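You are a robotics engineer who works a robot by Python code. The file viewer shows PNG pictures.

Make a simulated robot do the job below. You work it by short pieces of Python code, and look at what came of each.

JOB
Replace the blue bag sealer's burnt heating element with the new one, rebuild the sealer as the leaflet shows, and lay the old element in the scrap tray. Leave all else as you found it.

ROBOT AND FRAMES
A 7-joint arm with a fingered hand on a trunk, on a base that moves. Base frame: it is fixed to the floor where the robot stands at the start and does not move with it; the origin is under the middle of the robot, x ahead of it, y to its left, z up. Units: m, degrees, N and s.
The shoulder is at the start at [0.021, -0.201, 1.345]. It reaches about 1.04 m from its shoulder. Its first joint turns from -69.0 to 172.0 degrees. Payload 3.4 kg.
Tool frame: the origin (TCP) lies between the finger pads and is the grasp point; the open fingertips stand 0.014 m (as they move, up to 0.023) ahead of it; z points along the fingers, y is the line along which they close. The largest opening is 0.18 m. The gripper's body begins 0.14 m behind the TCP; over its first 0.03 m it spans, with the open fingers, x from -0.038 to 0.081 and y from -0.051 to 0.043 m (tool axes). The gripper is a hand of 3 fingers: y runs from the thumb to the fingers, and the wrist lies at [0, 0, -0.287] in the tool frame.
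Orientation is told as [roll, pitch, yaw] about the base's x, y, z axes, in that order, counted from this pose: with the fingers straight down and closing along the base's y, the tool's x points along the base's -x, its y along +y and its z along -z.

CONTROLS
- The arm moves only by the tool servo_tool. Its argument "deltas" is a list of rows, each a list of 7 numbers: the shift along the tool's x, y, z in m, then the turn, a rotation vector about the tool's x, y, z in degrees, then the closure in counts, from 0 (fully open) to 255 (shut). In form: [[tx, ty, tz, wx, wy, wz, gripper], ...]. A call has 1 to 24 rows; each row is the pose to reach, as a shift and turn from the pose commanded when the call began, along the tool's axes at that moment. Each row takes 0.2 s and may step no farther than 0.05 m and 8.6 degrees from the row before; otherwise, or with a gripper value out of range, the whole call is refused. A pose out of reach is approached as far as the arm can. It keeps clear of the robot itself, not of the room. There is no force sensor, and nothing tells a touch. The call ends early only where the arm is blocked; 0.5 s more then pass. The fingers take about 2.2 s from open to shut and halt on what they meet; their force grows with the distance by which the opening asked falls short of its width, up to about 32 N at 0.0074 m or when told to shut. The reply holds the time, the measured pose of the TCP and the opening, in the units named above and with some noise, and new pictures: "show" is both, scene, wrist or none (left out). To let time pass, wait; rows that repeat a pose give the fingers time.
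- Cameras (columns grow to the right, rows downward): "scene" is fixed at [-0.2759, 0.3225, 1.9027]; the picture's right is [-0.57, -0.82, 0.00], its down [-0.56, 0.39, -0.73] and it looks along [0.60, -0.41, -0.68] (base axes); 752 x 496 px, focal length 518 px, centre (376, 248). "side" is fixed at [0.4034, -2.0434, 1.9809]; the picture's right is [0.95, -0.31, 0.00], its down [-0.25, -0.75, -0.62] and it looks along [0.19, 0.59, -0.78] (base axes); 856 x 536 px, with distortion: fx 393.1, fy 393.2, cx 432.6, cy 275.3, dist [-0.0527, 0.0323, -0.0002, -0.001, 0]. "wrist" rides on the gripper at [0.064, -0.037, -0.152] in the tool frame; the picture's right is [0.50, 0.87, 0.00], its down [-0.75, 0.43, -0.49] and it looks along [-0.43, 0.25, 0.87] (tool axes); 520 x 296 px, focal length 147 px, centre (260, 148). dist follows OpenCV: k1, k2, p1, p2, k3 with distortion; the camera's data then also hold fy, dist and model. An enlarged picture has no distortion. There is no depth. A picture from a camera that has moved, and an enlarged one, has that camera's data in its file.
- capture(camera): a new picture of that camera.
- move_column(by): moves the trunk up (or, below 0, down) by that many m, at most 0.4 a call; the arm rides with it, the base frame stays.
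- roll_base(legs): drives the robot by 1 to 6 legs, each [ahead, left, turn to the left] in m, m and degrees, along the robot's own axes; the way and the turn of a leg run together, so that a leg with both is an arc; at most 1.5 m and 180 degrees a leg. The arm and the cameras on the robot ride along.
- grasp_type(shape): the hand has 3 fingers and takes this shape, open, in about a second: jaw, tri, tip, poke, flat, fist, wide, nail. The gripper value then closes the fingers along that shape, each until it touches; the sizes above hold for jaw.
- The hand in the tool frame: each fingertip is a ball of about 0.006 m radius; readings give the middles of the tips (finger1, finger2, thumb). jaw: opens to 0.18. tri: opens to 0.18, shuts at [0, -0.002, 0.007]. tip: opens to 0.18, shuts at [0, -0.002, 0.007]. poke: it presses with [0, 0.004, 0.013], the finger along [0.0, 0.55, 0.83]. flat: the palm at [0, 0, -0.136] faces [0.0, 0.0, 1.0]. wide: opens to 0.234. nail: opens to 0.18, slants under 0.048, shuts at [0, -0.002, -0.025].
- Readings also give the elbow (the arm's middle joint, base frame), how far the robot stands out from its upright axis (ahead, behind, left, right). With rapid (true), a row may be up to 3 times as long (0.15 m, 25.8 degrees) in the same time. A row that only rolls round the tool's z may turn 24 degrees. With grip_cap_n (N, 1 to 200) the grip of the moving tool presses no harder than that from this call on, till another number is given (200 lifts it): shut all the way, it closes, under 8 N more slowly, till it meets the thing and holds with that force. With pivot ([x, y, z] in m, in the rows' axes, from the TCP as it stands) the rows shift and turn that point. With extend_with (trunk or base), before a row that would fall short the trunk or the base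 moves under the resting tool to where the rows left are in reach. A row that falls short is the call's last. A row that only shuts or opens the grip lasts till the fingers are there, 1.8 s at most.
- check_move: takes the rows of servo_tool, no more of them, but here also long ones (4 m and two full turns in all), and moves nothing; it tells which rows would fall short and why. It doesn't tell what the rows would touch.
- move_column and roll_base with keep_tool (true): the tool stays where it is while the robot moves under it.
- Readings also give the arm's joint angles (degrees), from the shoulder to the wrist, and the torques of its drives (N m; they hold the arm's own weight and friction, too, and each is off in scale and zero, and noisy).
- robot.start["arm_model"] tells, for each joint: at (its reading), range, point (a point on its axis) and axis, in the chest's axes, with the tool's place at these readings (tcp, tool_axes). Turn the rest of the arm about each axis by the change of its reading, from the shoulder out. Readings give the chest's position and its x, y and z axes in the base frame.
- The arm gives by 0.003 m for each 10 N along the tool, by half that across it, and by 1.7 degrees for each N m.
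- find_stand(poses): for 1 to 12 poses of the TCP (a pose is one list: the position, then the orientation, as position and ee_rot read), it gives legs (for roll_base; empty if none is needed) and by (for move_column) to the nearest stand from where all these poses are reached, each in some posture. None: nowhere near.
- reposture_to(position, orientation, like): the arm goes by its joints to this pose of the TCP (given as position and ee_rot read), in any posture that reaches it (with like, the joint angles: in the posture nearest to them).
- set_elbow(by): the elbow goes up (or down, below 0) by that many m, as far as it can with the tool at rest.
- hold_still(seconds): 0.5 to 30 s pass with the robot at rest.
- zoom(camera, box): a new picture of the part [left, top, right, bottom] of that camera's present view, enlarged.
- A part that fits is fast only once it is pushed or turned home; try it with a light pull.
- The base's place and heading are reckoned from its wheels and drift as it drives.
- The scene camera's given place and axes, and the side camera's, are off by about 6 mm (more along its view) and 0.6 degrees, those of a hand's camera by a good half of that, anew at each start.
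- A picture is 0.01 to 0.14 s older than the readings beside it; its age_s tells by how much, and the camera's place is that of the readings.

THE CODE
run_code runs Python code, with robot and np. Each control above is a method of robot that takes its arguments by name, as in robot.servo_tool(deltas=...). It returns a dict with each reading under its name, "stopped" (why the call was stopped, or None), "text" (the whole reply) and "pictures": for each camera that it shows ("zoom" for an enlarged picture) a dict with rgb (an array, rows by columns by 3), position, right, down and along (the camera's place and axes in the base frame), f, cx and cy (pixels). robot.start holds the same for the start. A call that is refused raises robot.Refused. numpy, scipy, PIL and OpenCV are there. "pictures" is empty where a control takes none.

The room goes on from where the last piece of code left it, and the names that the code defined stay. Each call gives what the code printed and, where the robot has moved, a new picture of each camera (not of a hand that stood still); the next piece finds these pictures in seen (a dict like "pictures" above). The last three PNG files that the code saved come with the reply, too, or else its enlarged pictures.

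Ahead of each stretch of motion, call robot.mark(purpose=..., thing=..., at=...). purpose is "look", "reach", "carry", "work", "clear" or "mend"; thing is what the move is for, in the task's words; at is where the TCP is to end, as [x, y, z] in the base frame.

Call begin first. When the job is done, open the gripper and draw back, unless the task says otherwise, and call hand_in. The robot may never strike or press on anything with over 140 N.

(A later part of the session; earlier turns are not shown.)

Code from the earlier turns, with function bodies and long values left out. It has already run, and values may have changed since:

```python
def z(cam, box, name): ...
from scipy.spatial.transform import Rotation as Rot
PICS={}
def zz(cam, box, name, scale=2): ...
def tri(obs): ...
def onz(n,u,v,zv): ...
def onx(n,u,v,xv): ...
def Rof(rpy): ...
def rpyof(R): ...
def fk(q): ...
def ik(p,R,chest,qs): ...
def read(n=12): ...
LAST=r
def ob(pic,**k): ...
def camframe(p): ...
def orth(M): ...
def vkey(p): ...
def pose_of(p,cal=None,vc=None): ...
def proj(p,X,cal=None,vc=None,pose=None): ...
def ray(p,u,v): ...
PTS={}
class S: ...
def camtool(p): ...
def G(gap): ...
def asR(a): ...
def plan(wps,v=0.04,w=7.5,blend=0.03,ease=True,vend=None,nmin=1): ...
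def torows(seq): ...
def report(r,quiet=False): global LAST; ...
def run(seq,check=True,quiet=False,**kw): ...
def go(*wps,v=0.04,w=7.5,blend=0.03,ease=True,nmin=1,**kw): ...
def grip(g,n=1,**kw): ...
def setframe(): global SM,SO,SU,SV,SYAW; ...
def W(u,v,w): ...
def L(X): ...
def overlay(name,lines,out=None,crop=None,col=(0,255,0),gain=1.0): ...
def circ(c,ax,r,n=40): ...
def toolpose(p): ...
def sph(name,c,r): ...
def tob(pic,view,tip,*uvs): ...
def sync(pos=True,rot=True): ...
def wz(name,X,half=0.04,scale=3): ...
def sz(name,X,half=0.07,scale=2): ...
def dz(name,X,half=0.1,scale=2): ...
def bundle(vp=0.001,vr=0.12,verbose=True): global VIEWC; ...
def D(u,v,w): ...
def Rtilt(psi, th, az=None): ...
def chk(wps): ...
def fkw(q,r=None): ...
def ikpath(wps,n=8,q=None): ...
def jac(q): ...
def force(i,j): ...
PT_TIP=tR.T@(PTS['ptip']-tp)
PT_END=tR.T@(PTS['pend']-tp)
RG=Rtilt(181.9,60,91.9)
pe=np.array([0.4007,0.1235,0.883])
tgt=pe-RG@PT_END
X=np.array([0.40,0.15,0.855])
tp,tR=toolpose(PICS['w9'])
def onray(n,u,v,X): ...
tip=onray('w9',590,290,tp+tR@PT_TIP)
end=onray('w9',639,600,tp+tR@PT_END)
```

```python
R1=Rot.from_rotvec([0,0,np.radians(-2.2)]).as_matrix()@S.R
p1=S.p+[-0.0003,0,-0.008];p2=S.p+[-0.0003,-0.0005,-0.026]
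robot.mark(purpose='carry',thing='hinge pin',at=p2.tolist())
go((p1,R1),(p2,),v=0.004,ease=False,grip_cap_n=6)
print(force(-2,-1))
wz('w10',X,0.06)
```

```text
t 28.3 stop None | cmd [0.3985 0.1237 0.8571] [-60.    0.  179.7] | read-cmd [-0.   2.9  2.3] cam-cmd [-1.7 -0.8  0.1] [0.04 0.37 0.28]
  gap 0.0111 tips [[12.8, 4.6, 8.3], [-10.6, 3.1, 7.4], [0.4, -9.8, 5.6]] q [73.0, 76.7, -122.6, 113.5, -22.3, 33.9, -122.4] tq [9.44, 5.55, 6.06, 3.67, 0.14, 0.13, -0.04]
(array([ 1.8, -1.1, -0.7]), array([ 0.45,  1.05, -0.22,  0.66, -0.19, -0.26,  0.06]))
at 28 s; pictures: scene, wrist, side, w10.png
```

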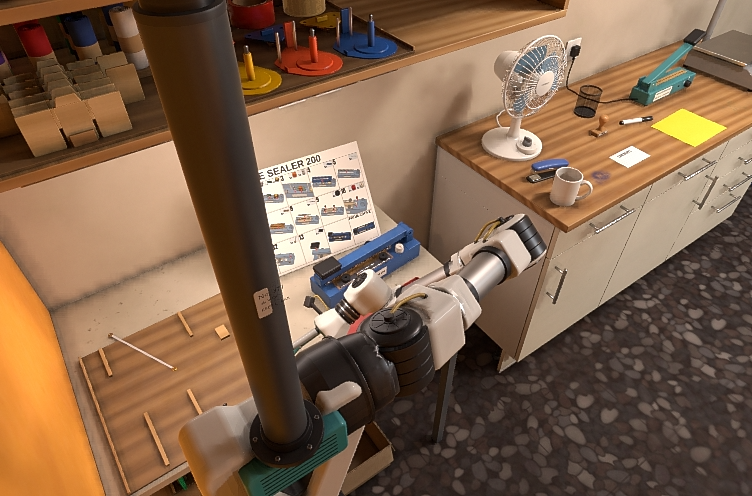

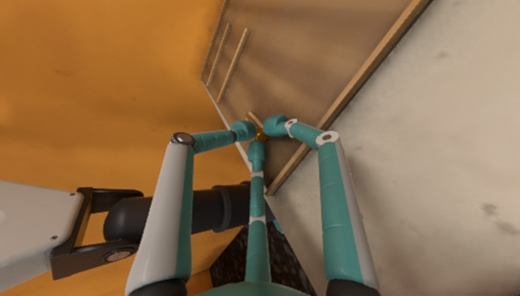

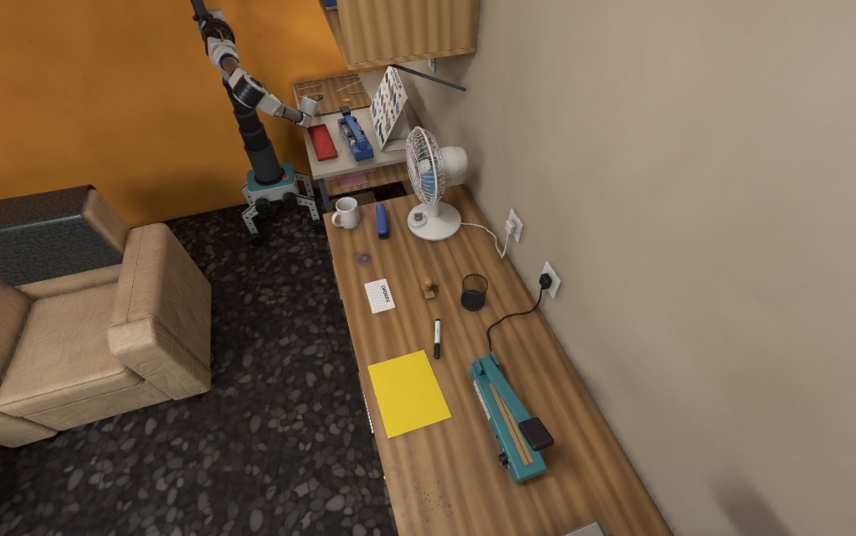

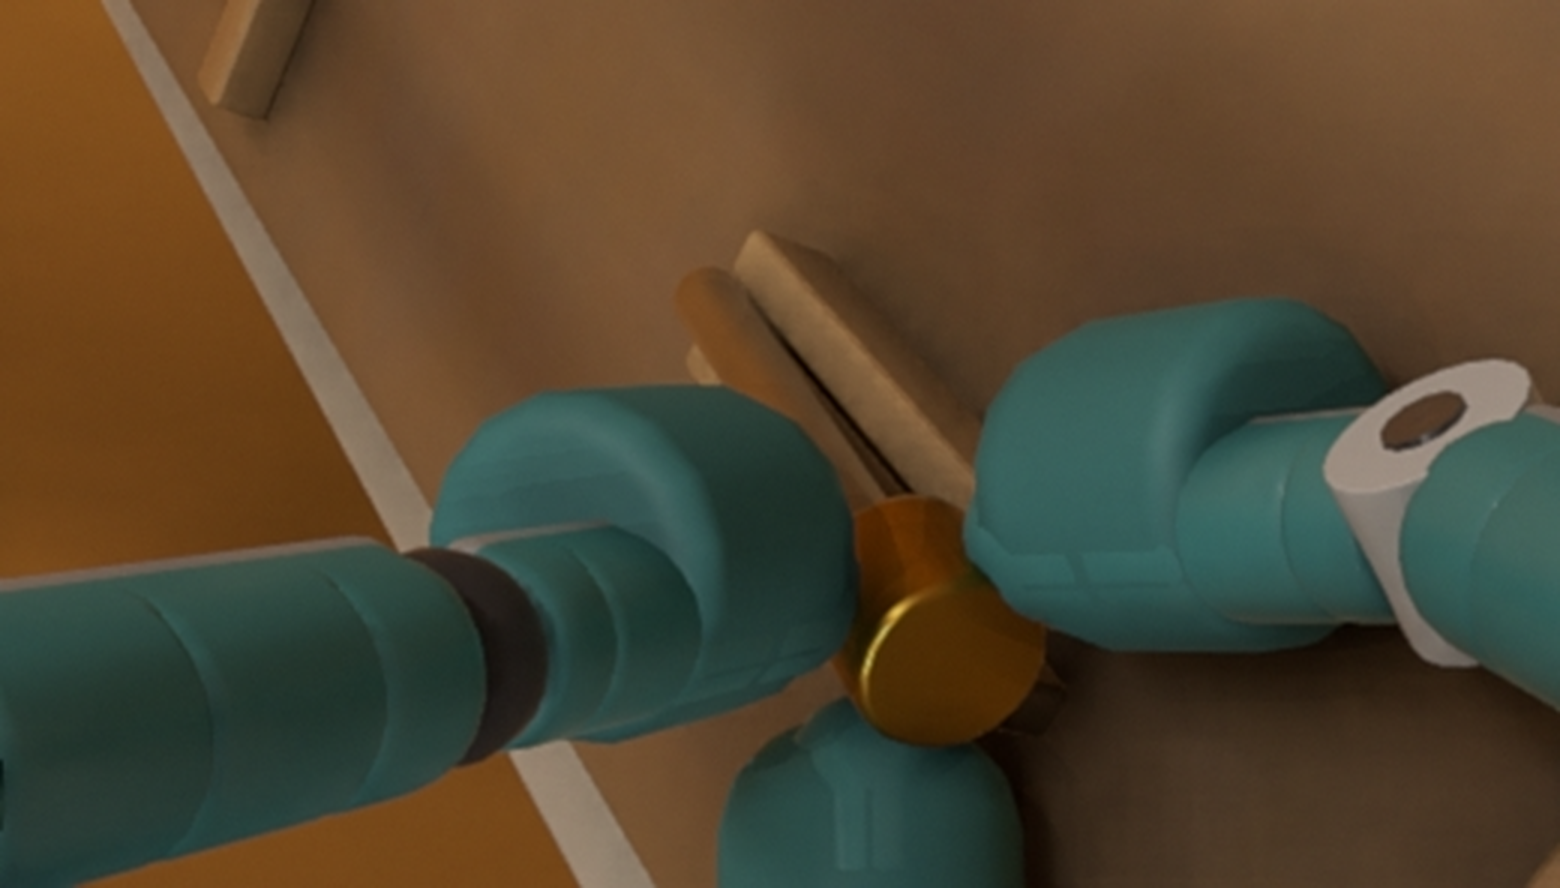

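```python
p0=S.p.copy();R0g=S.R.copy();zt=R0g[:,2]
tgt=p0-zt*0.035+[0,0,0.02]
robot.mark(purpose='clear',thing='hinge pin',at=tgt.tolist())
seq=[(p0,R0g,G(0.022))]
S.g=G(0.022)
seq+=plan([(p0-zt*0.014+[0,0,0.001],None,G(0.03)),(tgt,None,G(0.04))],v=[0.007,0.015],blend=0.006)
run(seq)
wz('w11',X,0.06)
```

```text
t 31.1 stop None | cmd [0.3984 0.0934 0.8946] [-60.    0.  179.7] | read-cmd [-0.9  1.5  0.7] cam-cmd [-0.2 -0.2 -1.3] [-0.26  0.31  0.18]
  gap 0.0385 tips [[22.4, 12.6, 8.3], [-23.3, 12.7, 7.8], [0.0, -26.1, 6.8]] q [76.9, 82.6, -120.9, 114.2, -27.3, 40.6, -116.3] tq [9.17, 4.92, 7.07, 3.57, 0.59, 0.45, -0.08]
at 31 s; pictures: scene, wrist, side, w11.png
```

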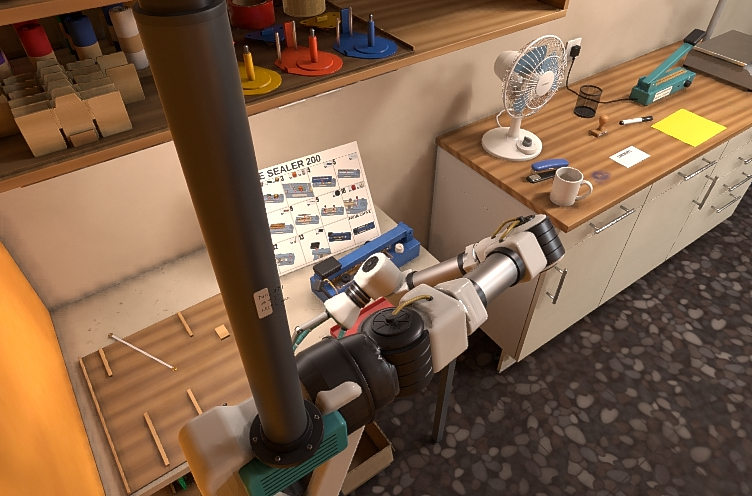

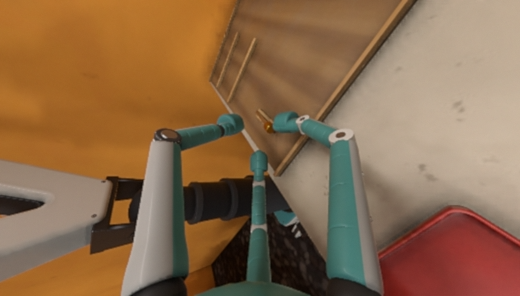

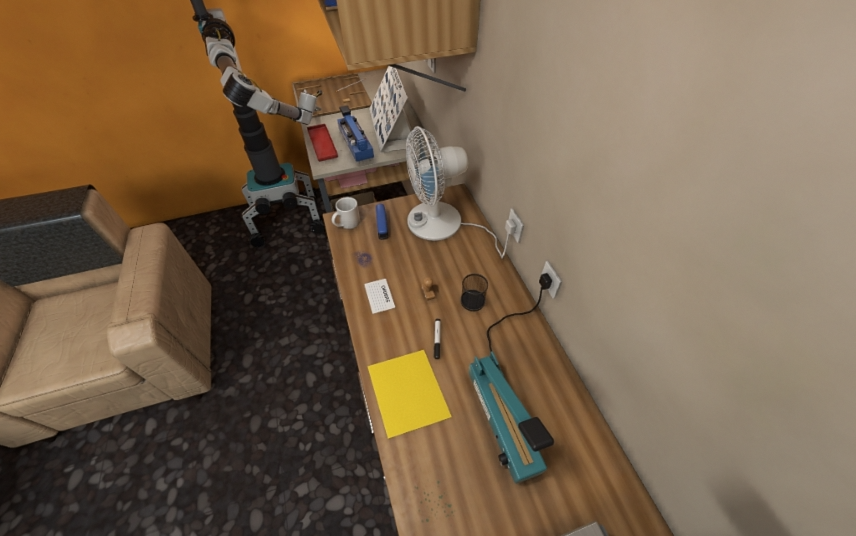

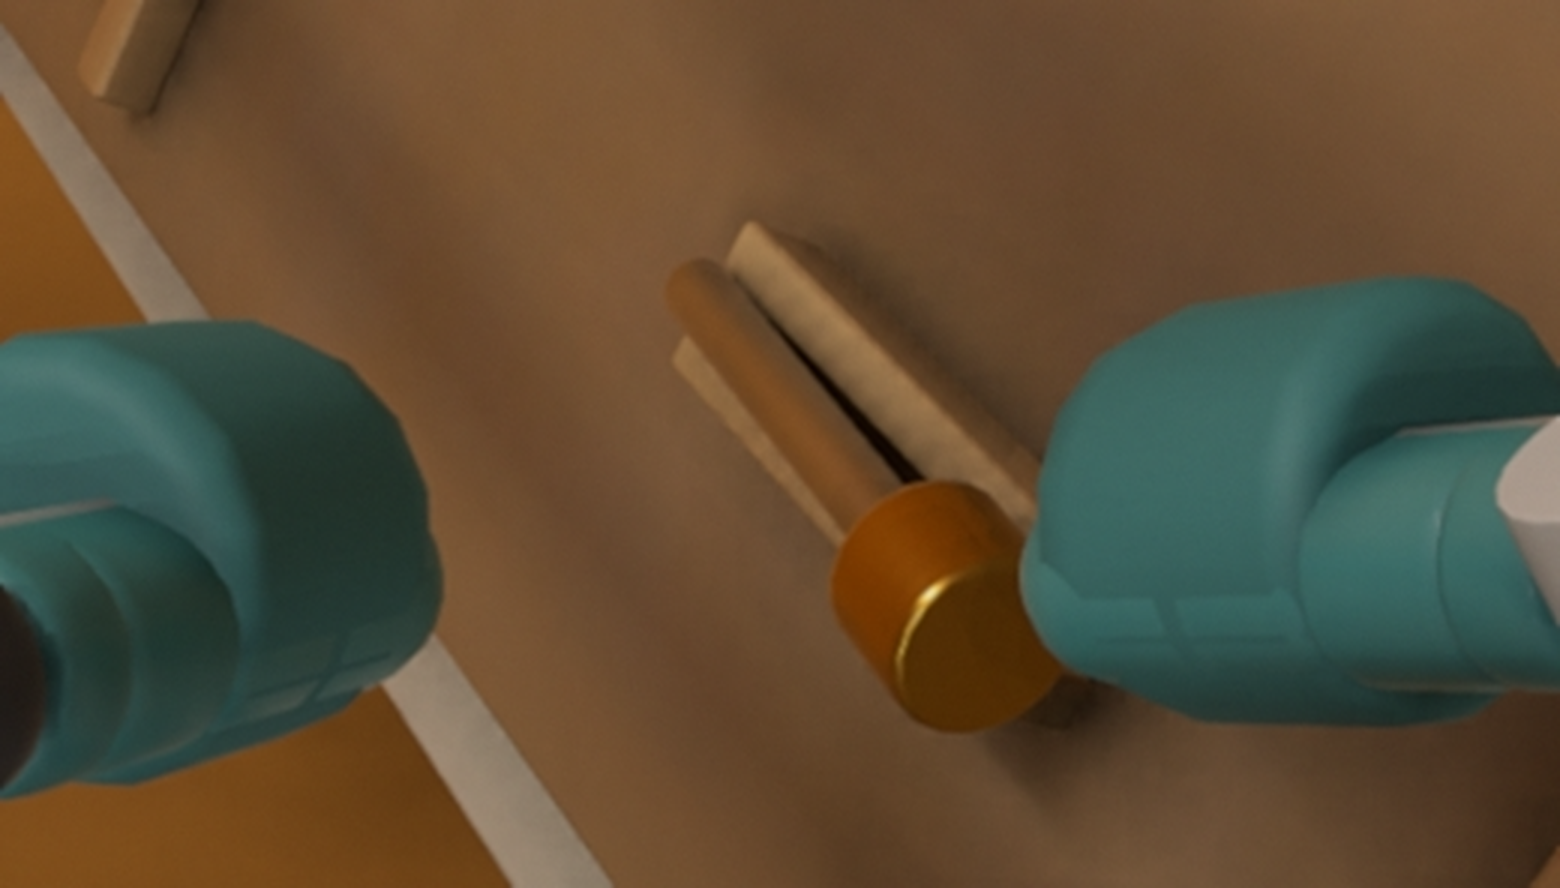

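```python
T={'armLtf':[('a2',415,562),('w5c',437,634)],'armLbf':[('a2',420,628),('w5c',528,652),('w1b',1312,858)],
'armRtf':[('a3',993,267),('w2a',588,682),('d8',1063,414)],'armRtb':[('a3',897,192),('w2a',322,822),('d8',1263,368)],
'ribLtf':[('a2',917,462),('w1b',719,483),('w5c',730,484)],'ribRtf':[('a2',1149,324),('w1b',318,333),('w5c',857,298),('d8',738,156)],
'ribRtb':[('w1b',305,360),('w5c',862,274),('d8',763,149)],
'barLtf':[('a2',695,654),('w1b',1110,561)],'barRtf':[('a2',1395,236),('w1a',922,407),('w5c',1067,107)],'barLtb':[('a2',639,604),('w1b',1052,655)],'barRtb':[('a3',716,607),('w1a',884,521)],
'ridgeLtf':[('a2',576,548),('w1b',1052,753)],'ridgeRtf':[('a2',1320,112),('w1a',808,601)],'ridgeRbf':[('a2',1322,155),('w1a',834,563)],
'anvRtf':[('a3',770,490),('w1a',650,550)],'anvRbf':[('a3',771,526),('w1a',680,524)],
'padFLb':[('a2',446,553),('w1b',1,1)][:1]+[('w5c',425,650)][:0]+[('w1c',137,524)],'padFRb':[('a2',702,408),('w1b',958,795),('w5c',510,492)]}
for k,o in T.items():
    P,e=tri(o);print(k,L(P).round(1),(np.array(e)*1000).round(1))
wps=[([0.44,0.0,0.98],Rtilt(150,35,90)),(W(0,-10,110),SYAW+90),(W(0,-6.6,70),SYAW+90)]
ikpath(wps,12);chk(wps)
```

```text
armLtf [-134.3  -14.8   42.1] [0.2 0.2]
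armLbf [-134.3  -14.3   22.6] [0.3 0.2 0.1]
armRtf [166.7 -14.7  43. ] [0.7 0.1 0.8]
armRtb [167.4  15.8  42.7] [0.8 0.7 0.8]
ribLtf [-29.4 -32.6  12.5] [0.1 0.  0.2]
ribRtf [ 29.4 -32.8  12.8] [0.1 0.3 0.2 0.2]
ribRtb [ 29.6 -28.4  12.9] [0.4 0.2 0.3]
barLtf [-89.3 -39.2   4.8] [0. 0.]
barRtf [ 89.4 -39.1   4.4] [0.3 0.1 0.4]
barLtb [-89.6 -21.3   4.8] [0.5 0.5]
barRtb [ 89.8 -21.    4.1] [0.1 0.1]
ridgeLtf [-94.6  -9.4  13.2] [0.4 0.4]
ridgeRtf [ 94.2 -10.9  14.6] [0.7 0.7]
ridgeRbf [ 94.6 -10.8   2.6] [0.2 0.2]
anvRtf [116.   -7.    9.1] [0.1 0.1]
anvRbf [115.3  -7.7   0.9] [0.5 0.5]
padFLb [-128.1  -16.7   40.6] [0.7 0.7]
padFRb [-70.2 -19.2  44.4] [0.3 0.  0.3]
[0.44 0.   0.98] [  97.   87. -109.  111.  -60.   66.  -46.] 0.0 elbow [ 0.13 -0.33  1.26]
[ 0.569 -0.21   0.996] [ 107.   71. -107.   82.  -85.   88.    5.] 0.0 elbow [ 0.23 -0.31  1.29]
[ 0.573 -0.21   0.956] [ 103.   71. -109.   82.  -85.   83.    5.] 0.0 elbow [ 0.23 -0.31  1.28]
every row is in reach
fingertips at the last pose, as now bent (base frame): [[0.563, -0.232, 0.947], [0.558, -0.186, 0.947], [0.599, -0.205, 0.948]]
at 31 s; pictures: scene, wrist, side
```

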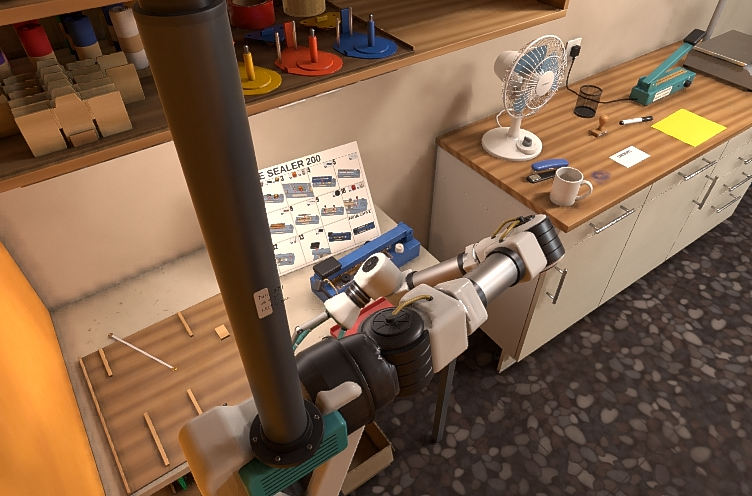

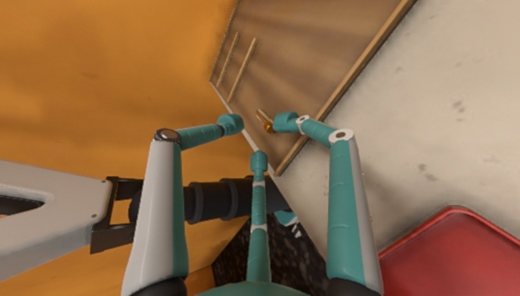

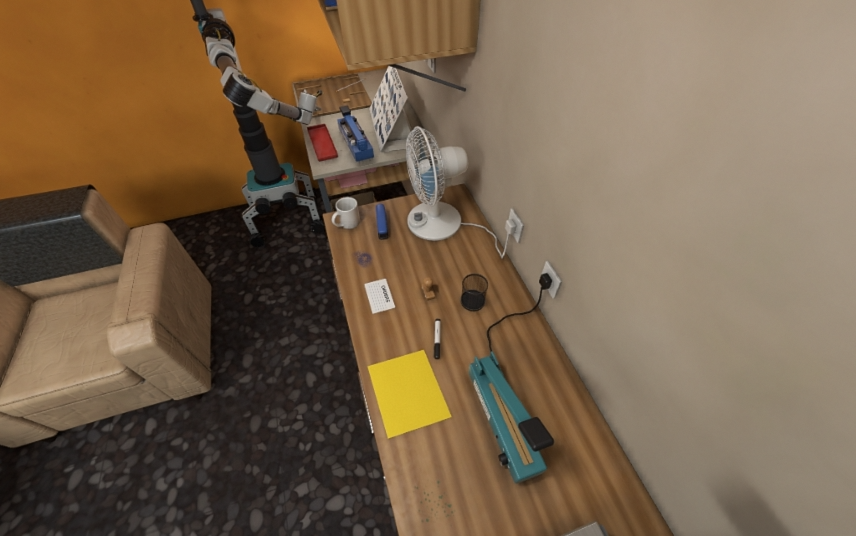

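```python
tgt=W(0,-6.2,40)
robot.mark(purpose='reach',thing="sealer's arm",at=tgt.tolist())
go(([0.43,0.01,0.975],Rtilt(153,40,90),G(0.05)),(W(0,-8,110),SYAW+90,G(0.068)),(tgt+[0,0,0.025],),(tgt,),v=[0.04,0.04,0.03,0.012],w=8.3,blend=0.05)
print(L(S.pc),LAST['elbow'])
wz('w12',W(0,0,33),0.1);sz('s12',W(0,0,33),0.12)
```

```text
t 35.1 stop None | cmd [ 0.5732 -0.2098  0.9256] [ 0.   0.  95.5] | read-cmd [-0.9  0.9 -2.1] cam-cmd [-1.2  0.4 -0.2] [0.14 0.44 0.24]
  gap 0.0664 tips [[34.0, 19.9, 7.4], [-35.2, 19.8, 8.0], [0.0, -40.6, 6.7]] q [101.7, 70.1, -110.6, 82.6, -85.4, 79.7, 5.9] tq [15.44, -2.21, 9.16, 0.53, 0.85, -0.01, -0.01]
[-0.4852 -7.3867 39.8008] [0.2351, -0.3044, 1.277]
at 35 s; pictures: scene, wrist, side, w12.png, s12.png
```

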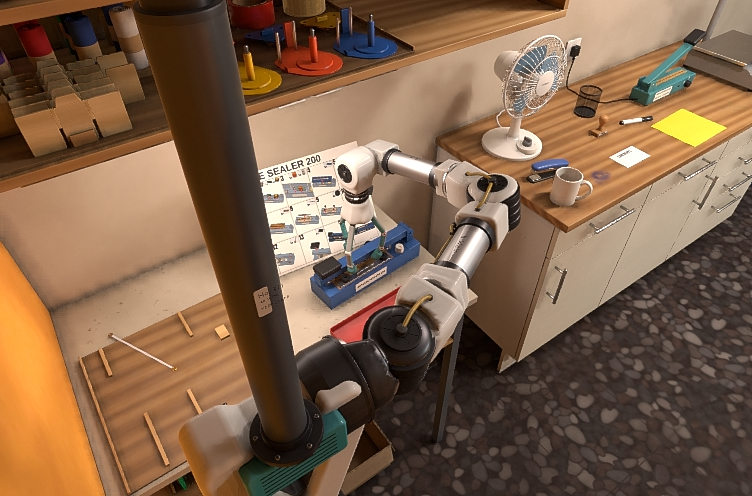

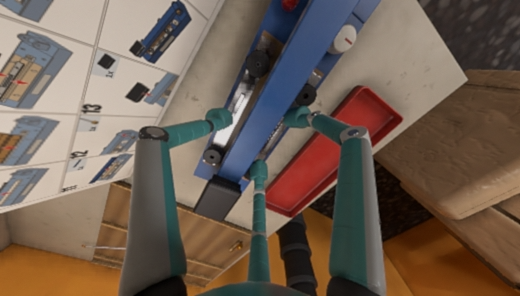

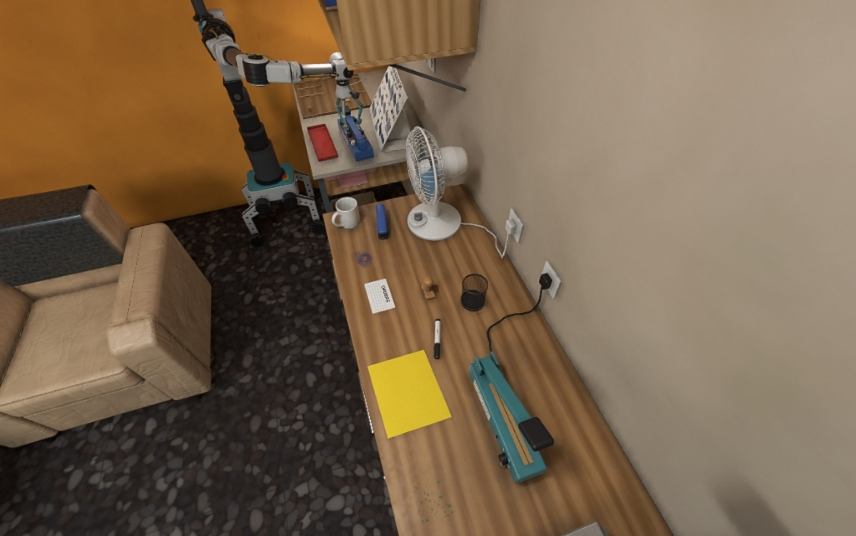

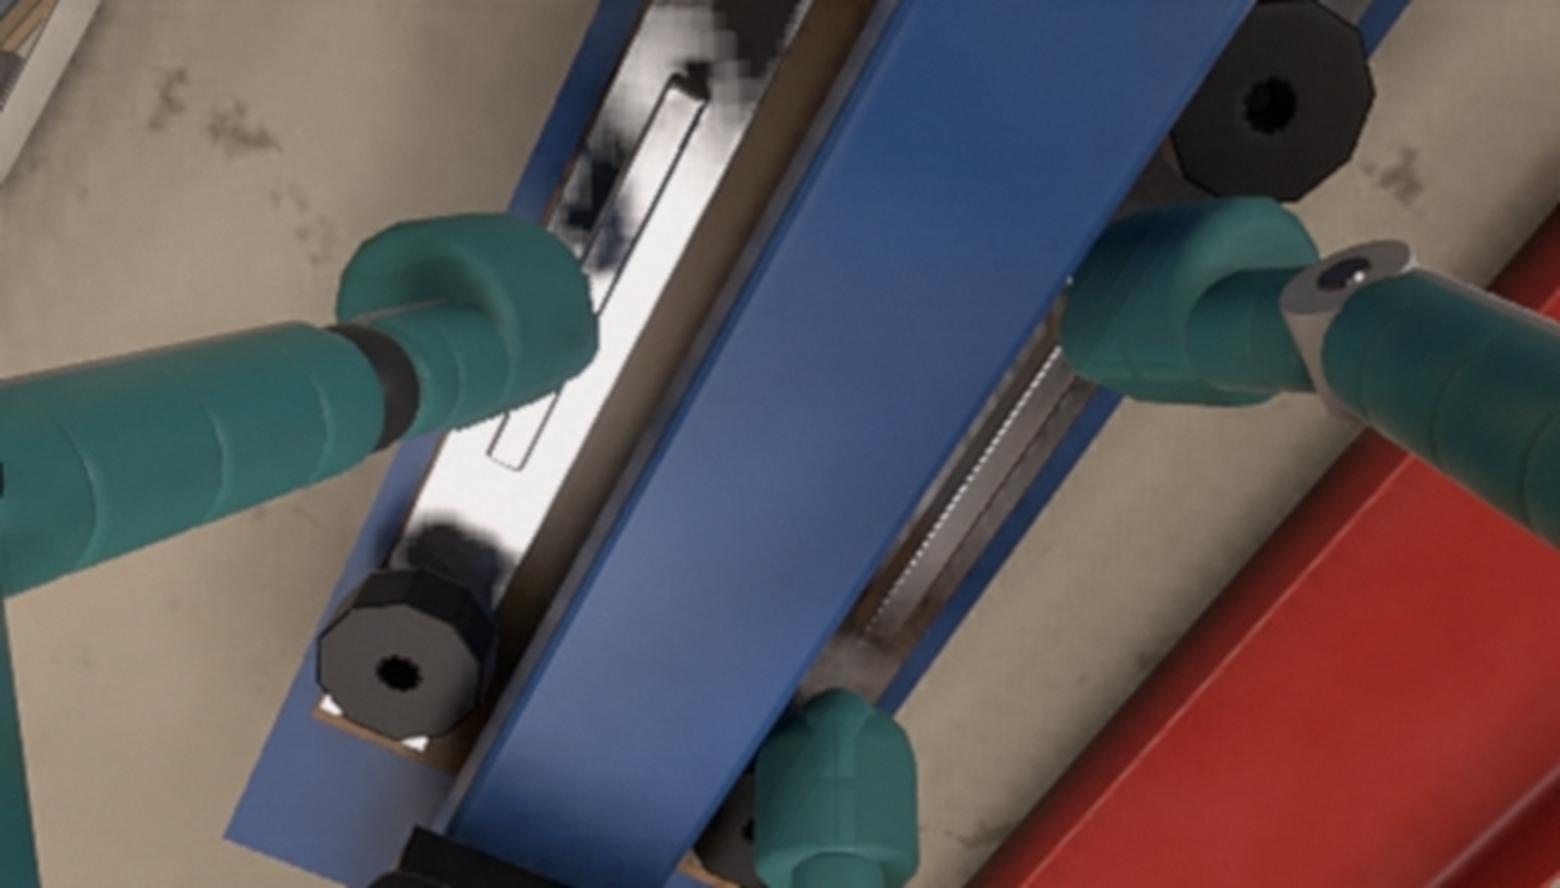

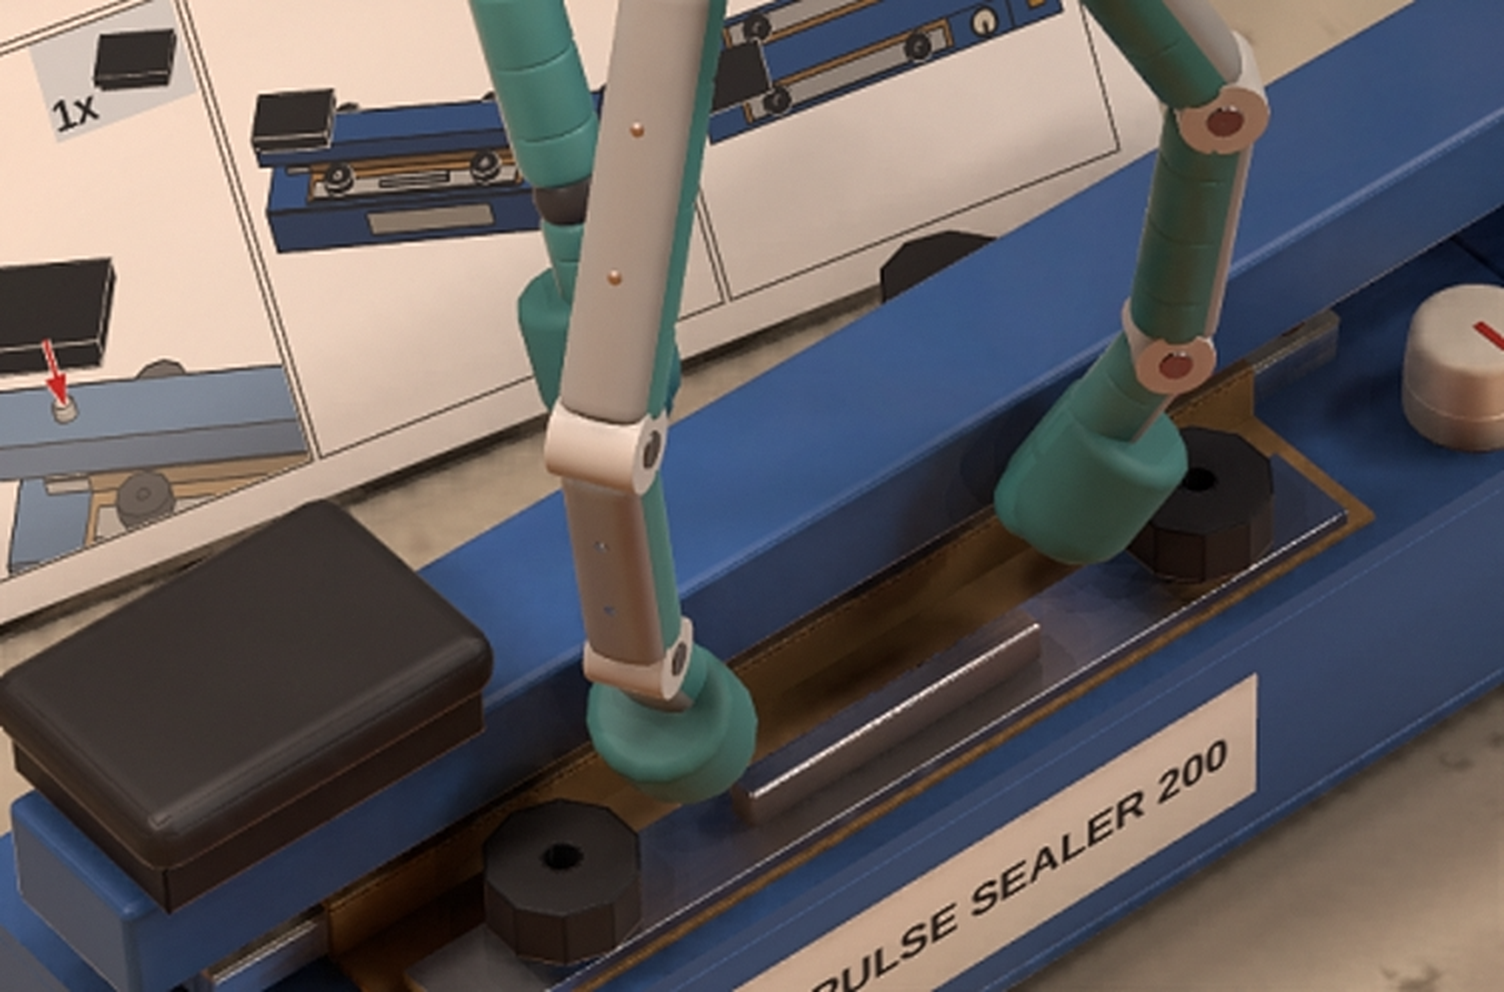

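```python
zz('wrist',[230,0,380,85],'w12b',3)
overlay('w12b',[PTS[k] for k in PTS if PTS[k][1]<0],out='w12b',gain=1.4)
```

```text
at 35 s; pictures: w12b.png
```

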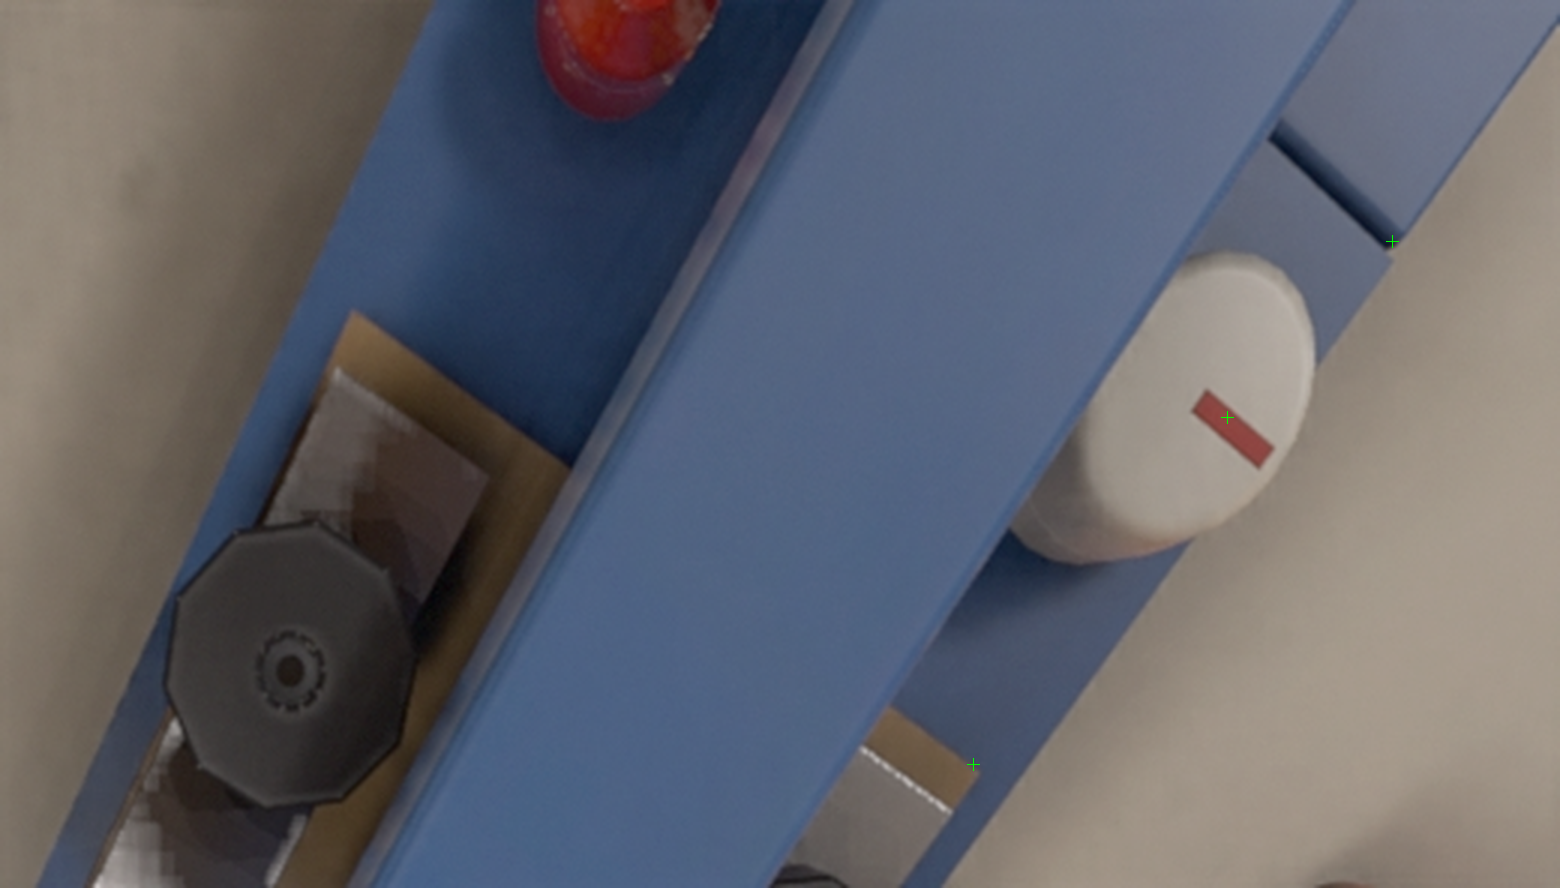

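```python
ob('w12',nBL=(399,673),nFR=(1270,104),cBLt=(225,836),covBL=(312,712))
ob('w12b',nBR=(291,670),dialm=(1233,429),seamt=(1395,250),covFR=(980,773),covBR=(352,310))
ob('d8',covBR=(1306,326))
bundle(verbose=False);setframe()
for n in ('nFL','nFR','nBL','nBR','hole','covBR'): print(n,L(PTS[n]).round(1))
tp,tR=toolpose(PICS['w12']);print('tool',L(tp),rpyof(tR),SYAW)
d=W(0,-6.2,40)-tp;d[2]=0;print(L(SO+d))
Rn=Rof([0,0,SYAW+90])@tR.T@S.R
p1=S.p+d
robot.mark(purpose='reach',thing="sealer's arm",at=p1.tolist())
run([(p1,Rn,G(0.055)),(p1,Rn,255)],check=False,grip_cap_n=22)
wz('w13',W(0,0,33),0.1);sz('s13',W(0,0,33),0.12)
```

```text
nFL [-64.9 -30.5  21.1]
nFR [ 64.9 -30.5  21.1]
nBL [-64.6  31.3  21.3]
nBR [64.9 31.3 21.4]
hole [174.5 -21.6  33.5]
covBR [94.8 41.2  1.3]
tool [-0.1244 -6.5372 39.2589] [ 0.4072 -0.1537 95.655 ] 5.463028042323339
[0.1244 0.3372 0.    ]
t 36.4 stop None | cmd [ 0.5735 -0.2099  0.9256] [-0.4  0.2 95.3] | read-cmd [-0.7  0.7 -1.8] cam-cmd [-0.4  0.  -1.2] [-0.05  0.41  0.36]
  gap 0.0398 tips [[19.7, 15.0, 8.0], [-24.6, 14.6, 8.5], [-0.2, -29.2, 7.5]] q [101.8, 70.1, -110.6, 82.9, -85.7, 79.5, 6.3] tq [16.16, -3.3, 9.97, 0.32, 1.15, -0.42, -0.06]
at 36 s; pictures: scene, wrist, side, w13.png, s13.png
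```

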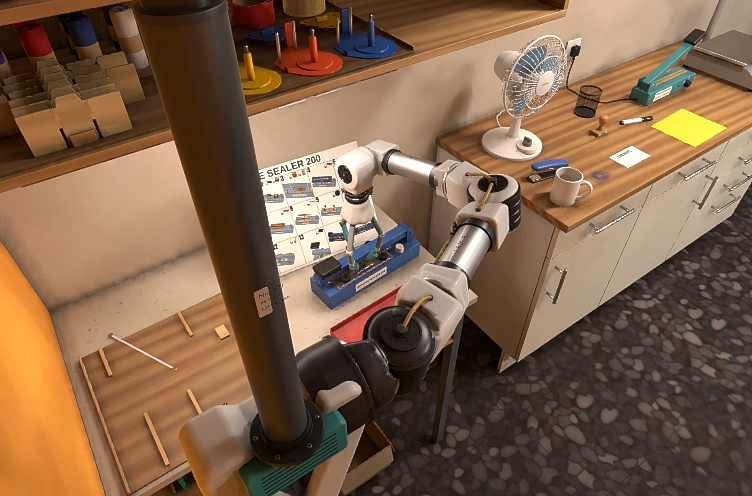

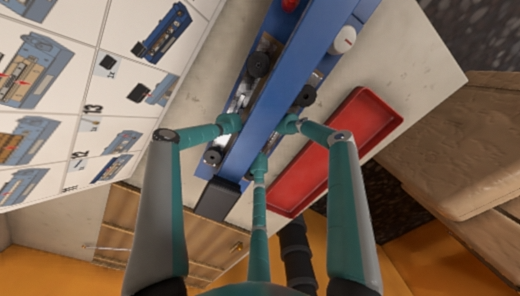

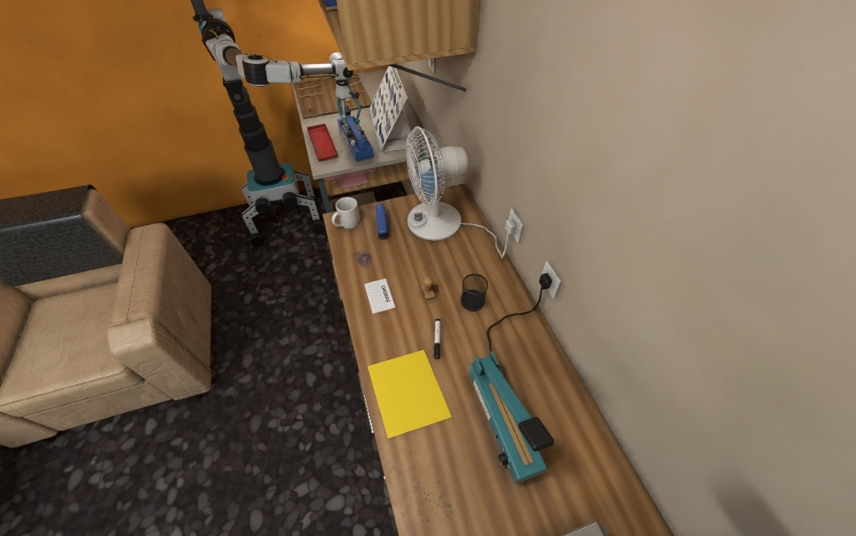

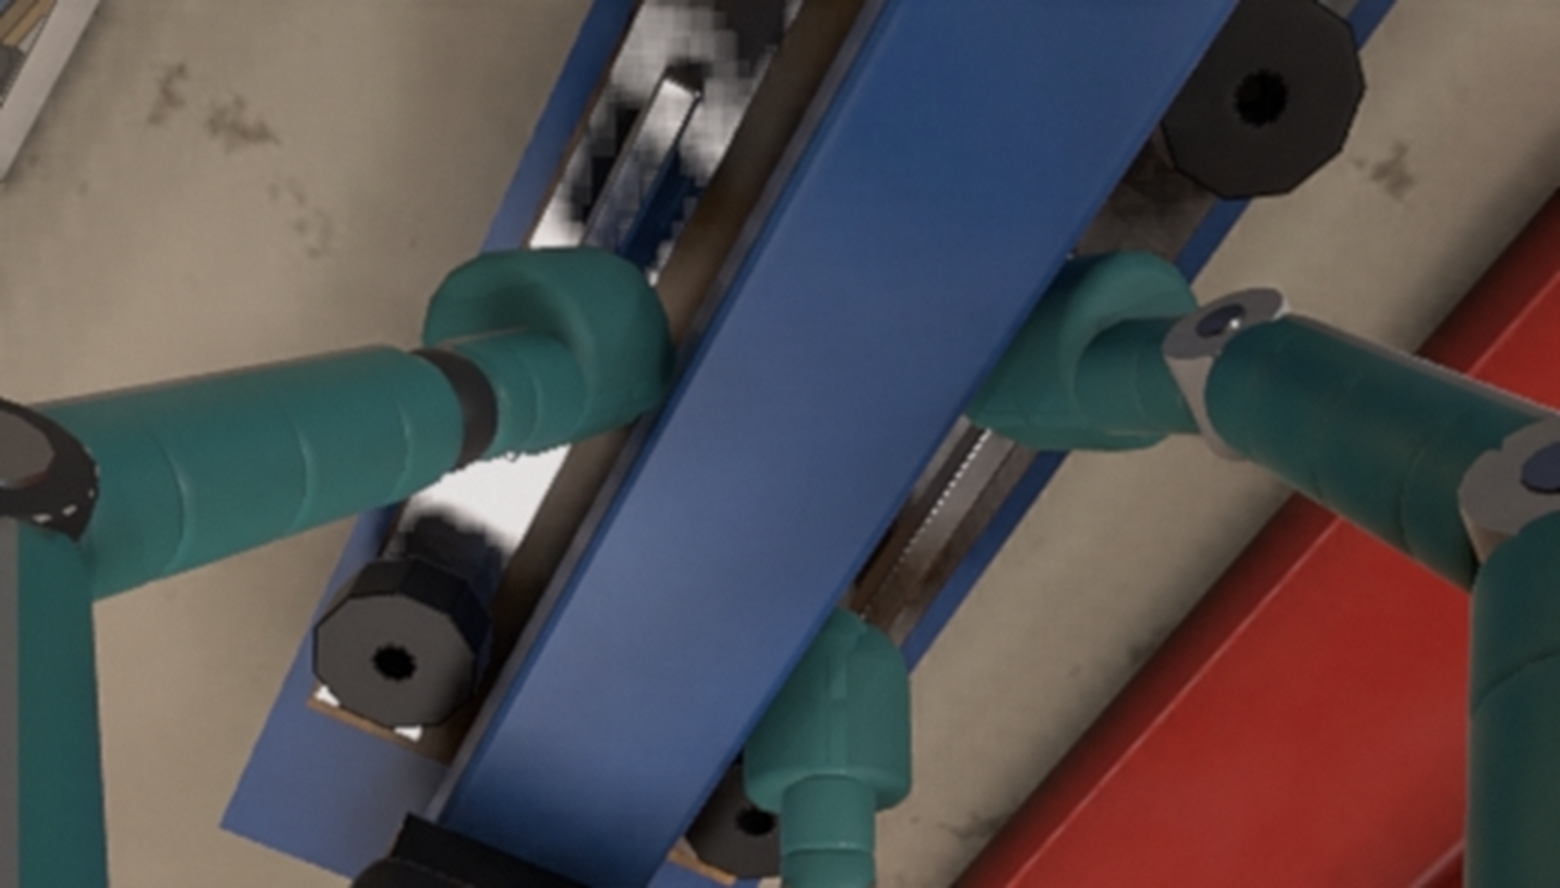

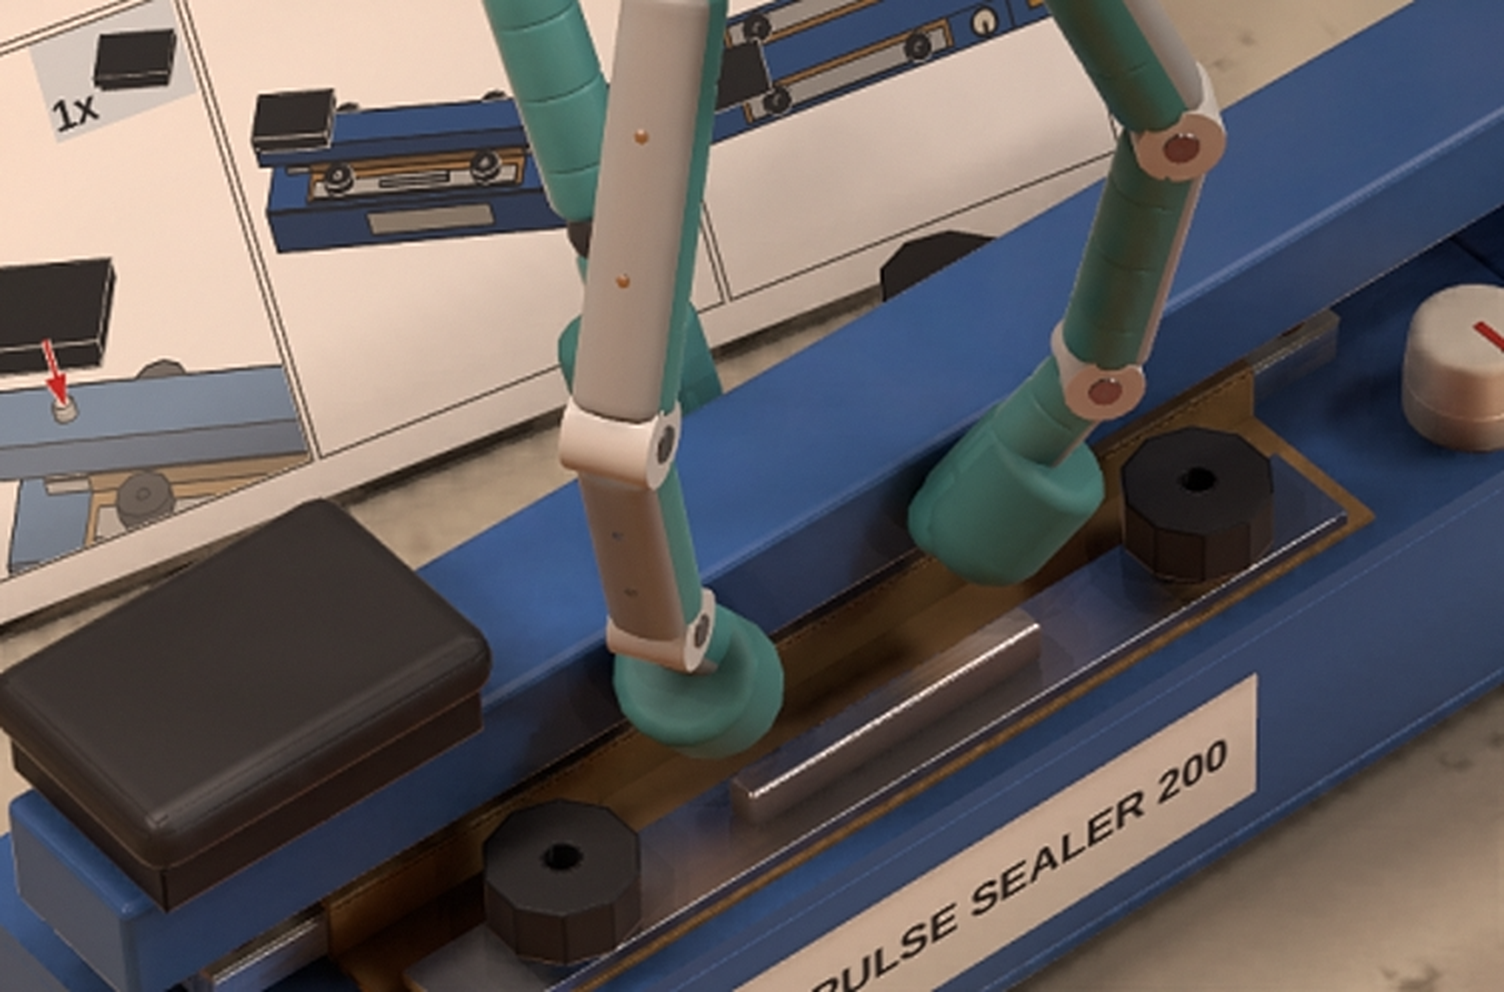

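```python
ARM_GRASP=(S.p.copy(),S.R.copy())
tgt=S.p+[0,0,0.02]
robot.mark(purpose='work',thing="sealer's arm",at=tgt.tolist())
go((tgt,),v=0.006)
print(force(-2,-1))
sz('s14',W(20,0,33),0.22);dz('d14',W(100,0,33),0.14)
```

```text
t 39.0 stop None | cmd [ 0.5735 -0.2099  0.9456] [-0.4  0.2 95.3] | read-cmd [-0.6  1.3  0.2] cam-cmd [ 0.8  1.3 -1.4] [0.03 0.4  0.34]
  gap 0.0108 tips [[2.4, 1.8, 7.7], [-12.1, 7.2, 6.7], [-0.7, -14.7, 6.7]] q [103.3, 70.6, -109.5, 83.4, -85.7, 82.0, 6.3] tq [15.23, -2.64, 9.31, 0.27, 0.96, 0.07, -0.07]
(array([ 0.6, -1.6, -0.7]), array([-0.12, -0.07,  0.17,  0.  , -0.01,  0.01, -0.01]))
at 39 s; pictures: scene, wrist, side, s14.png, d14.png
```

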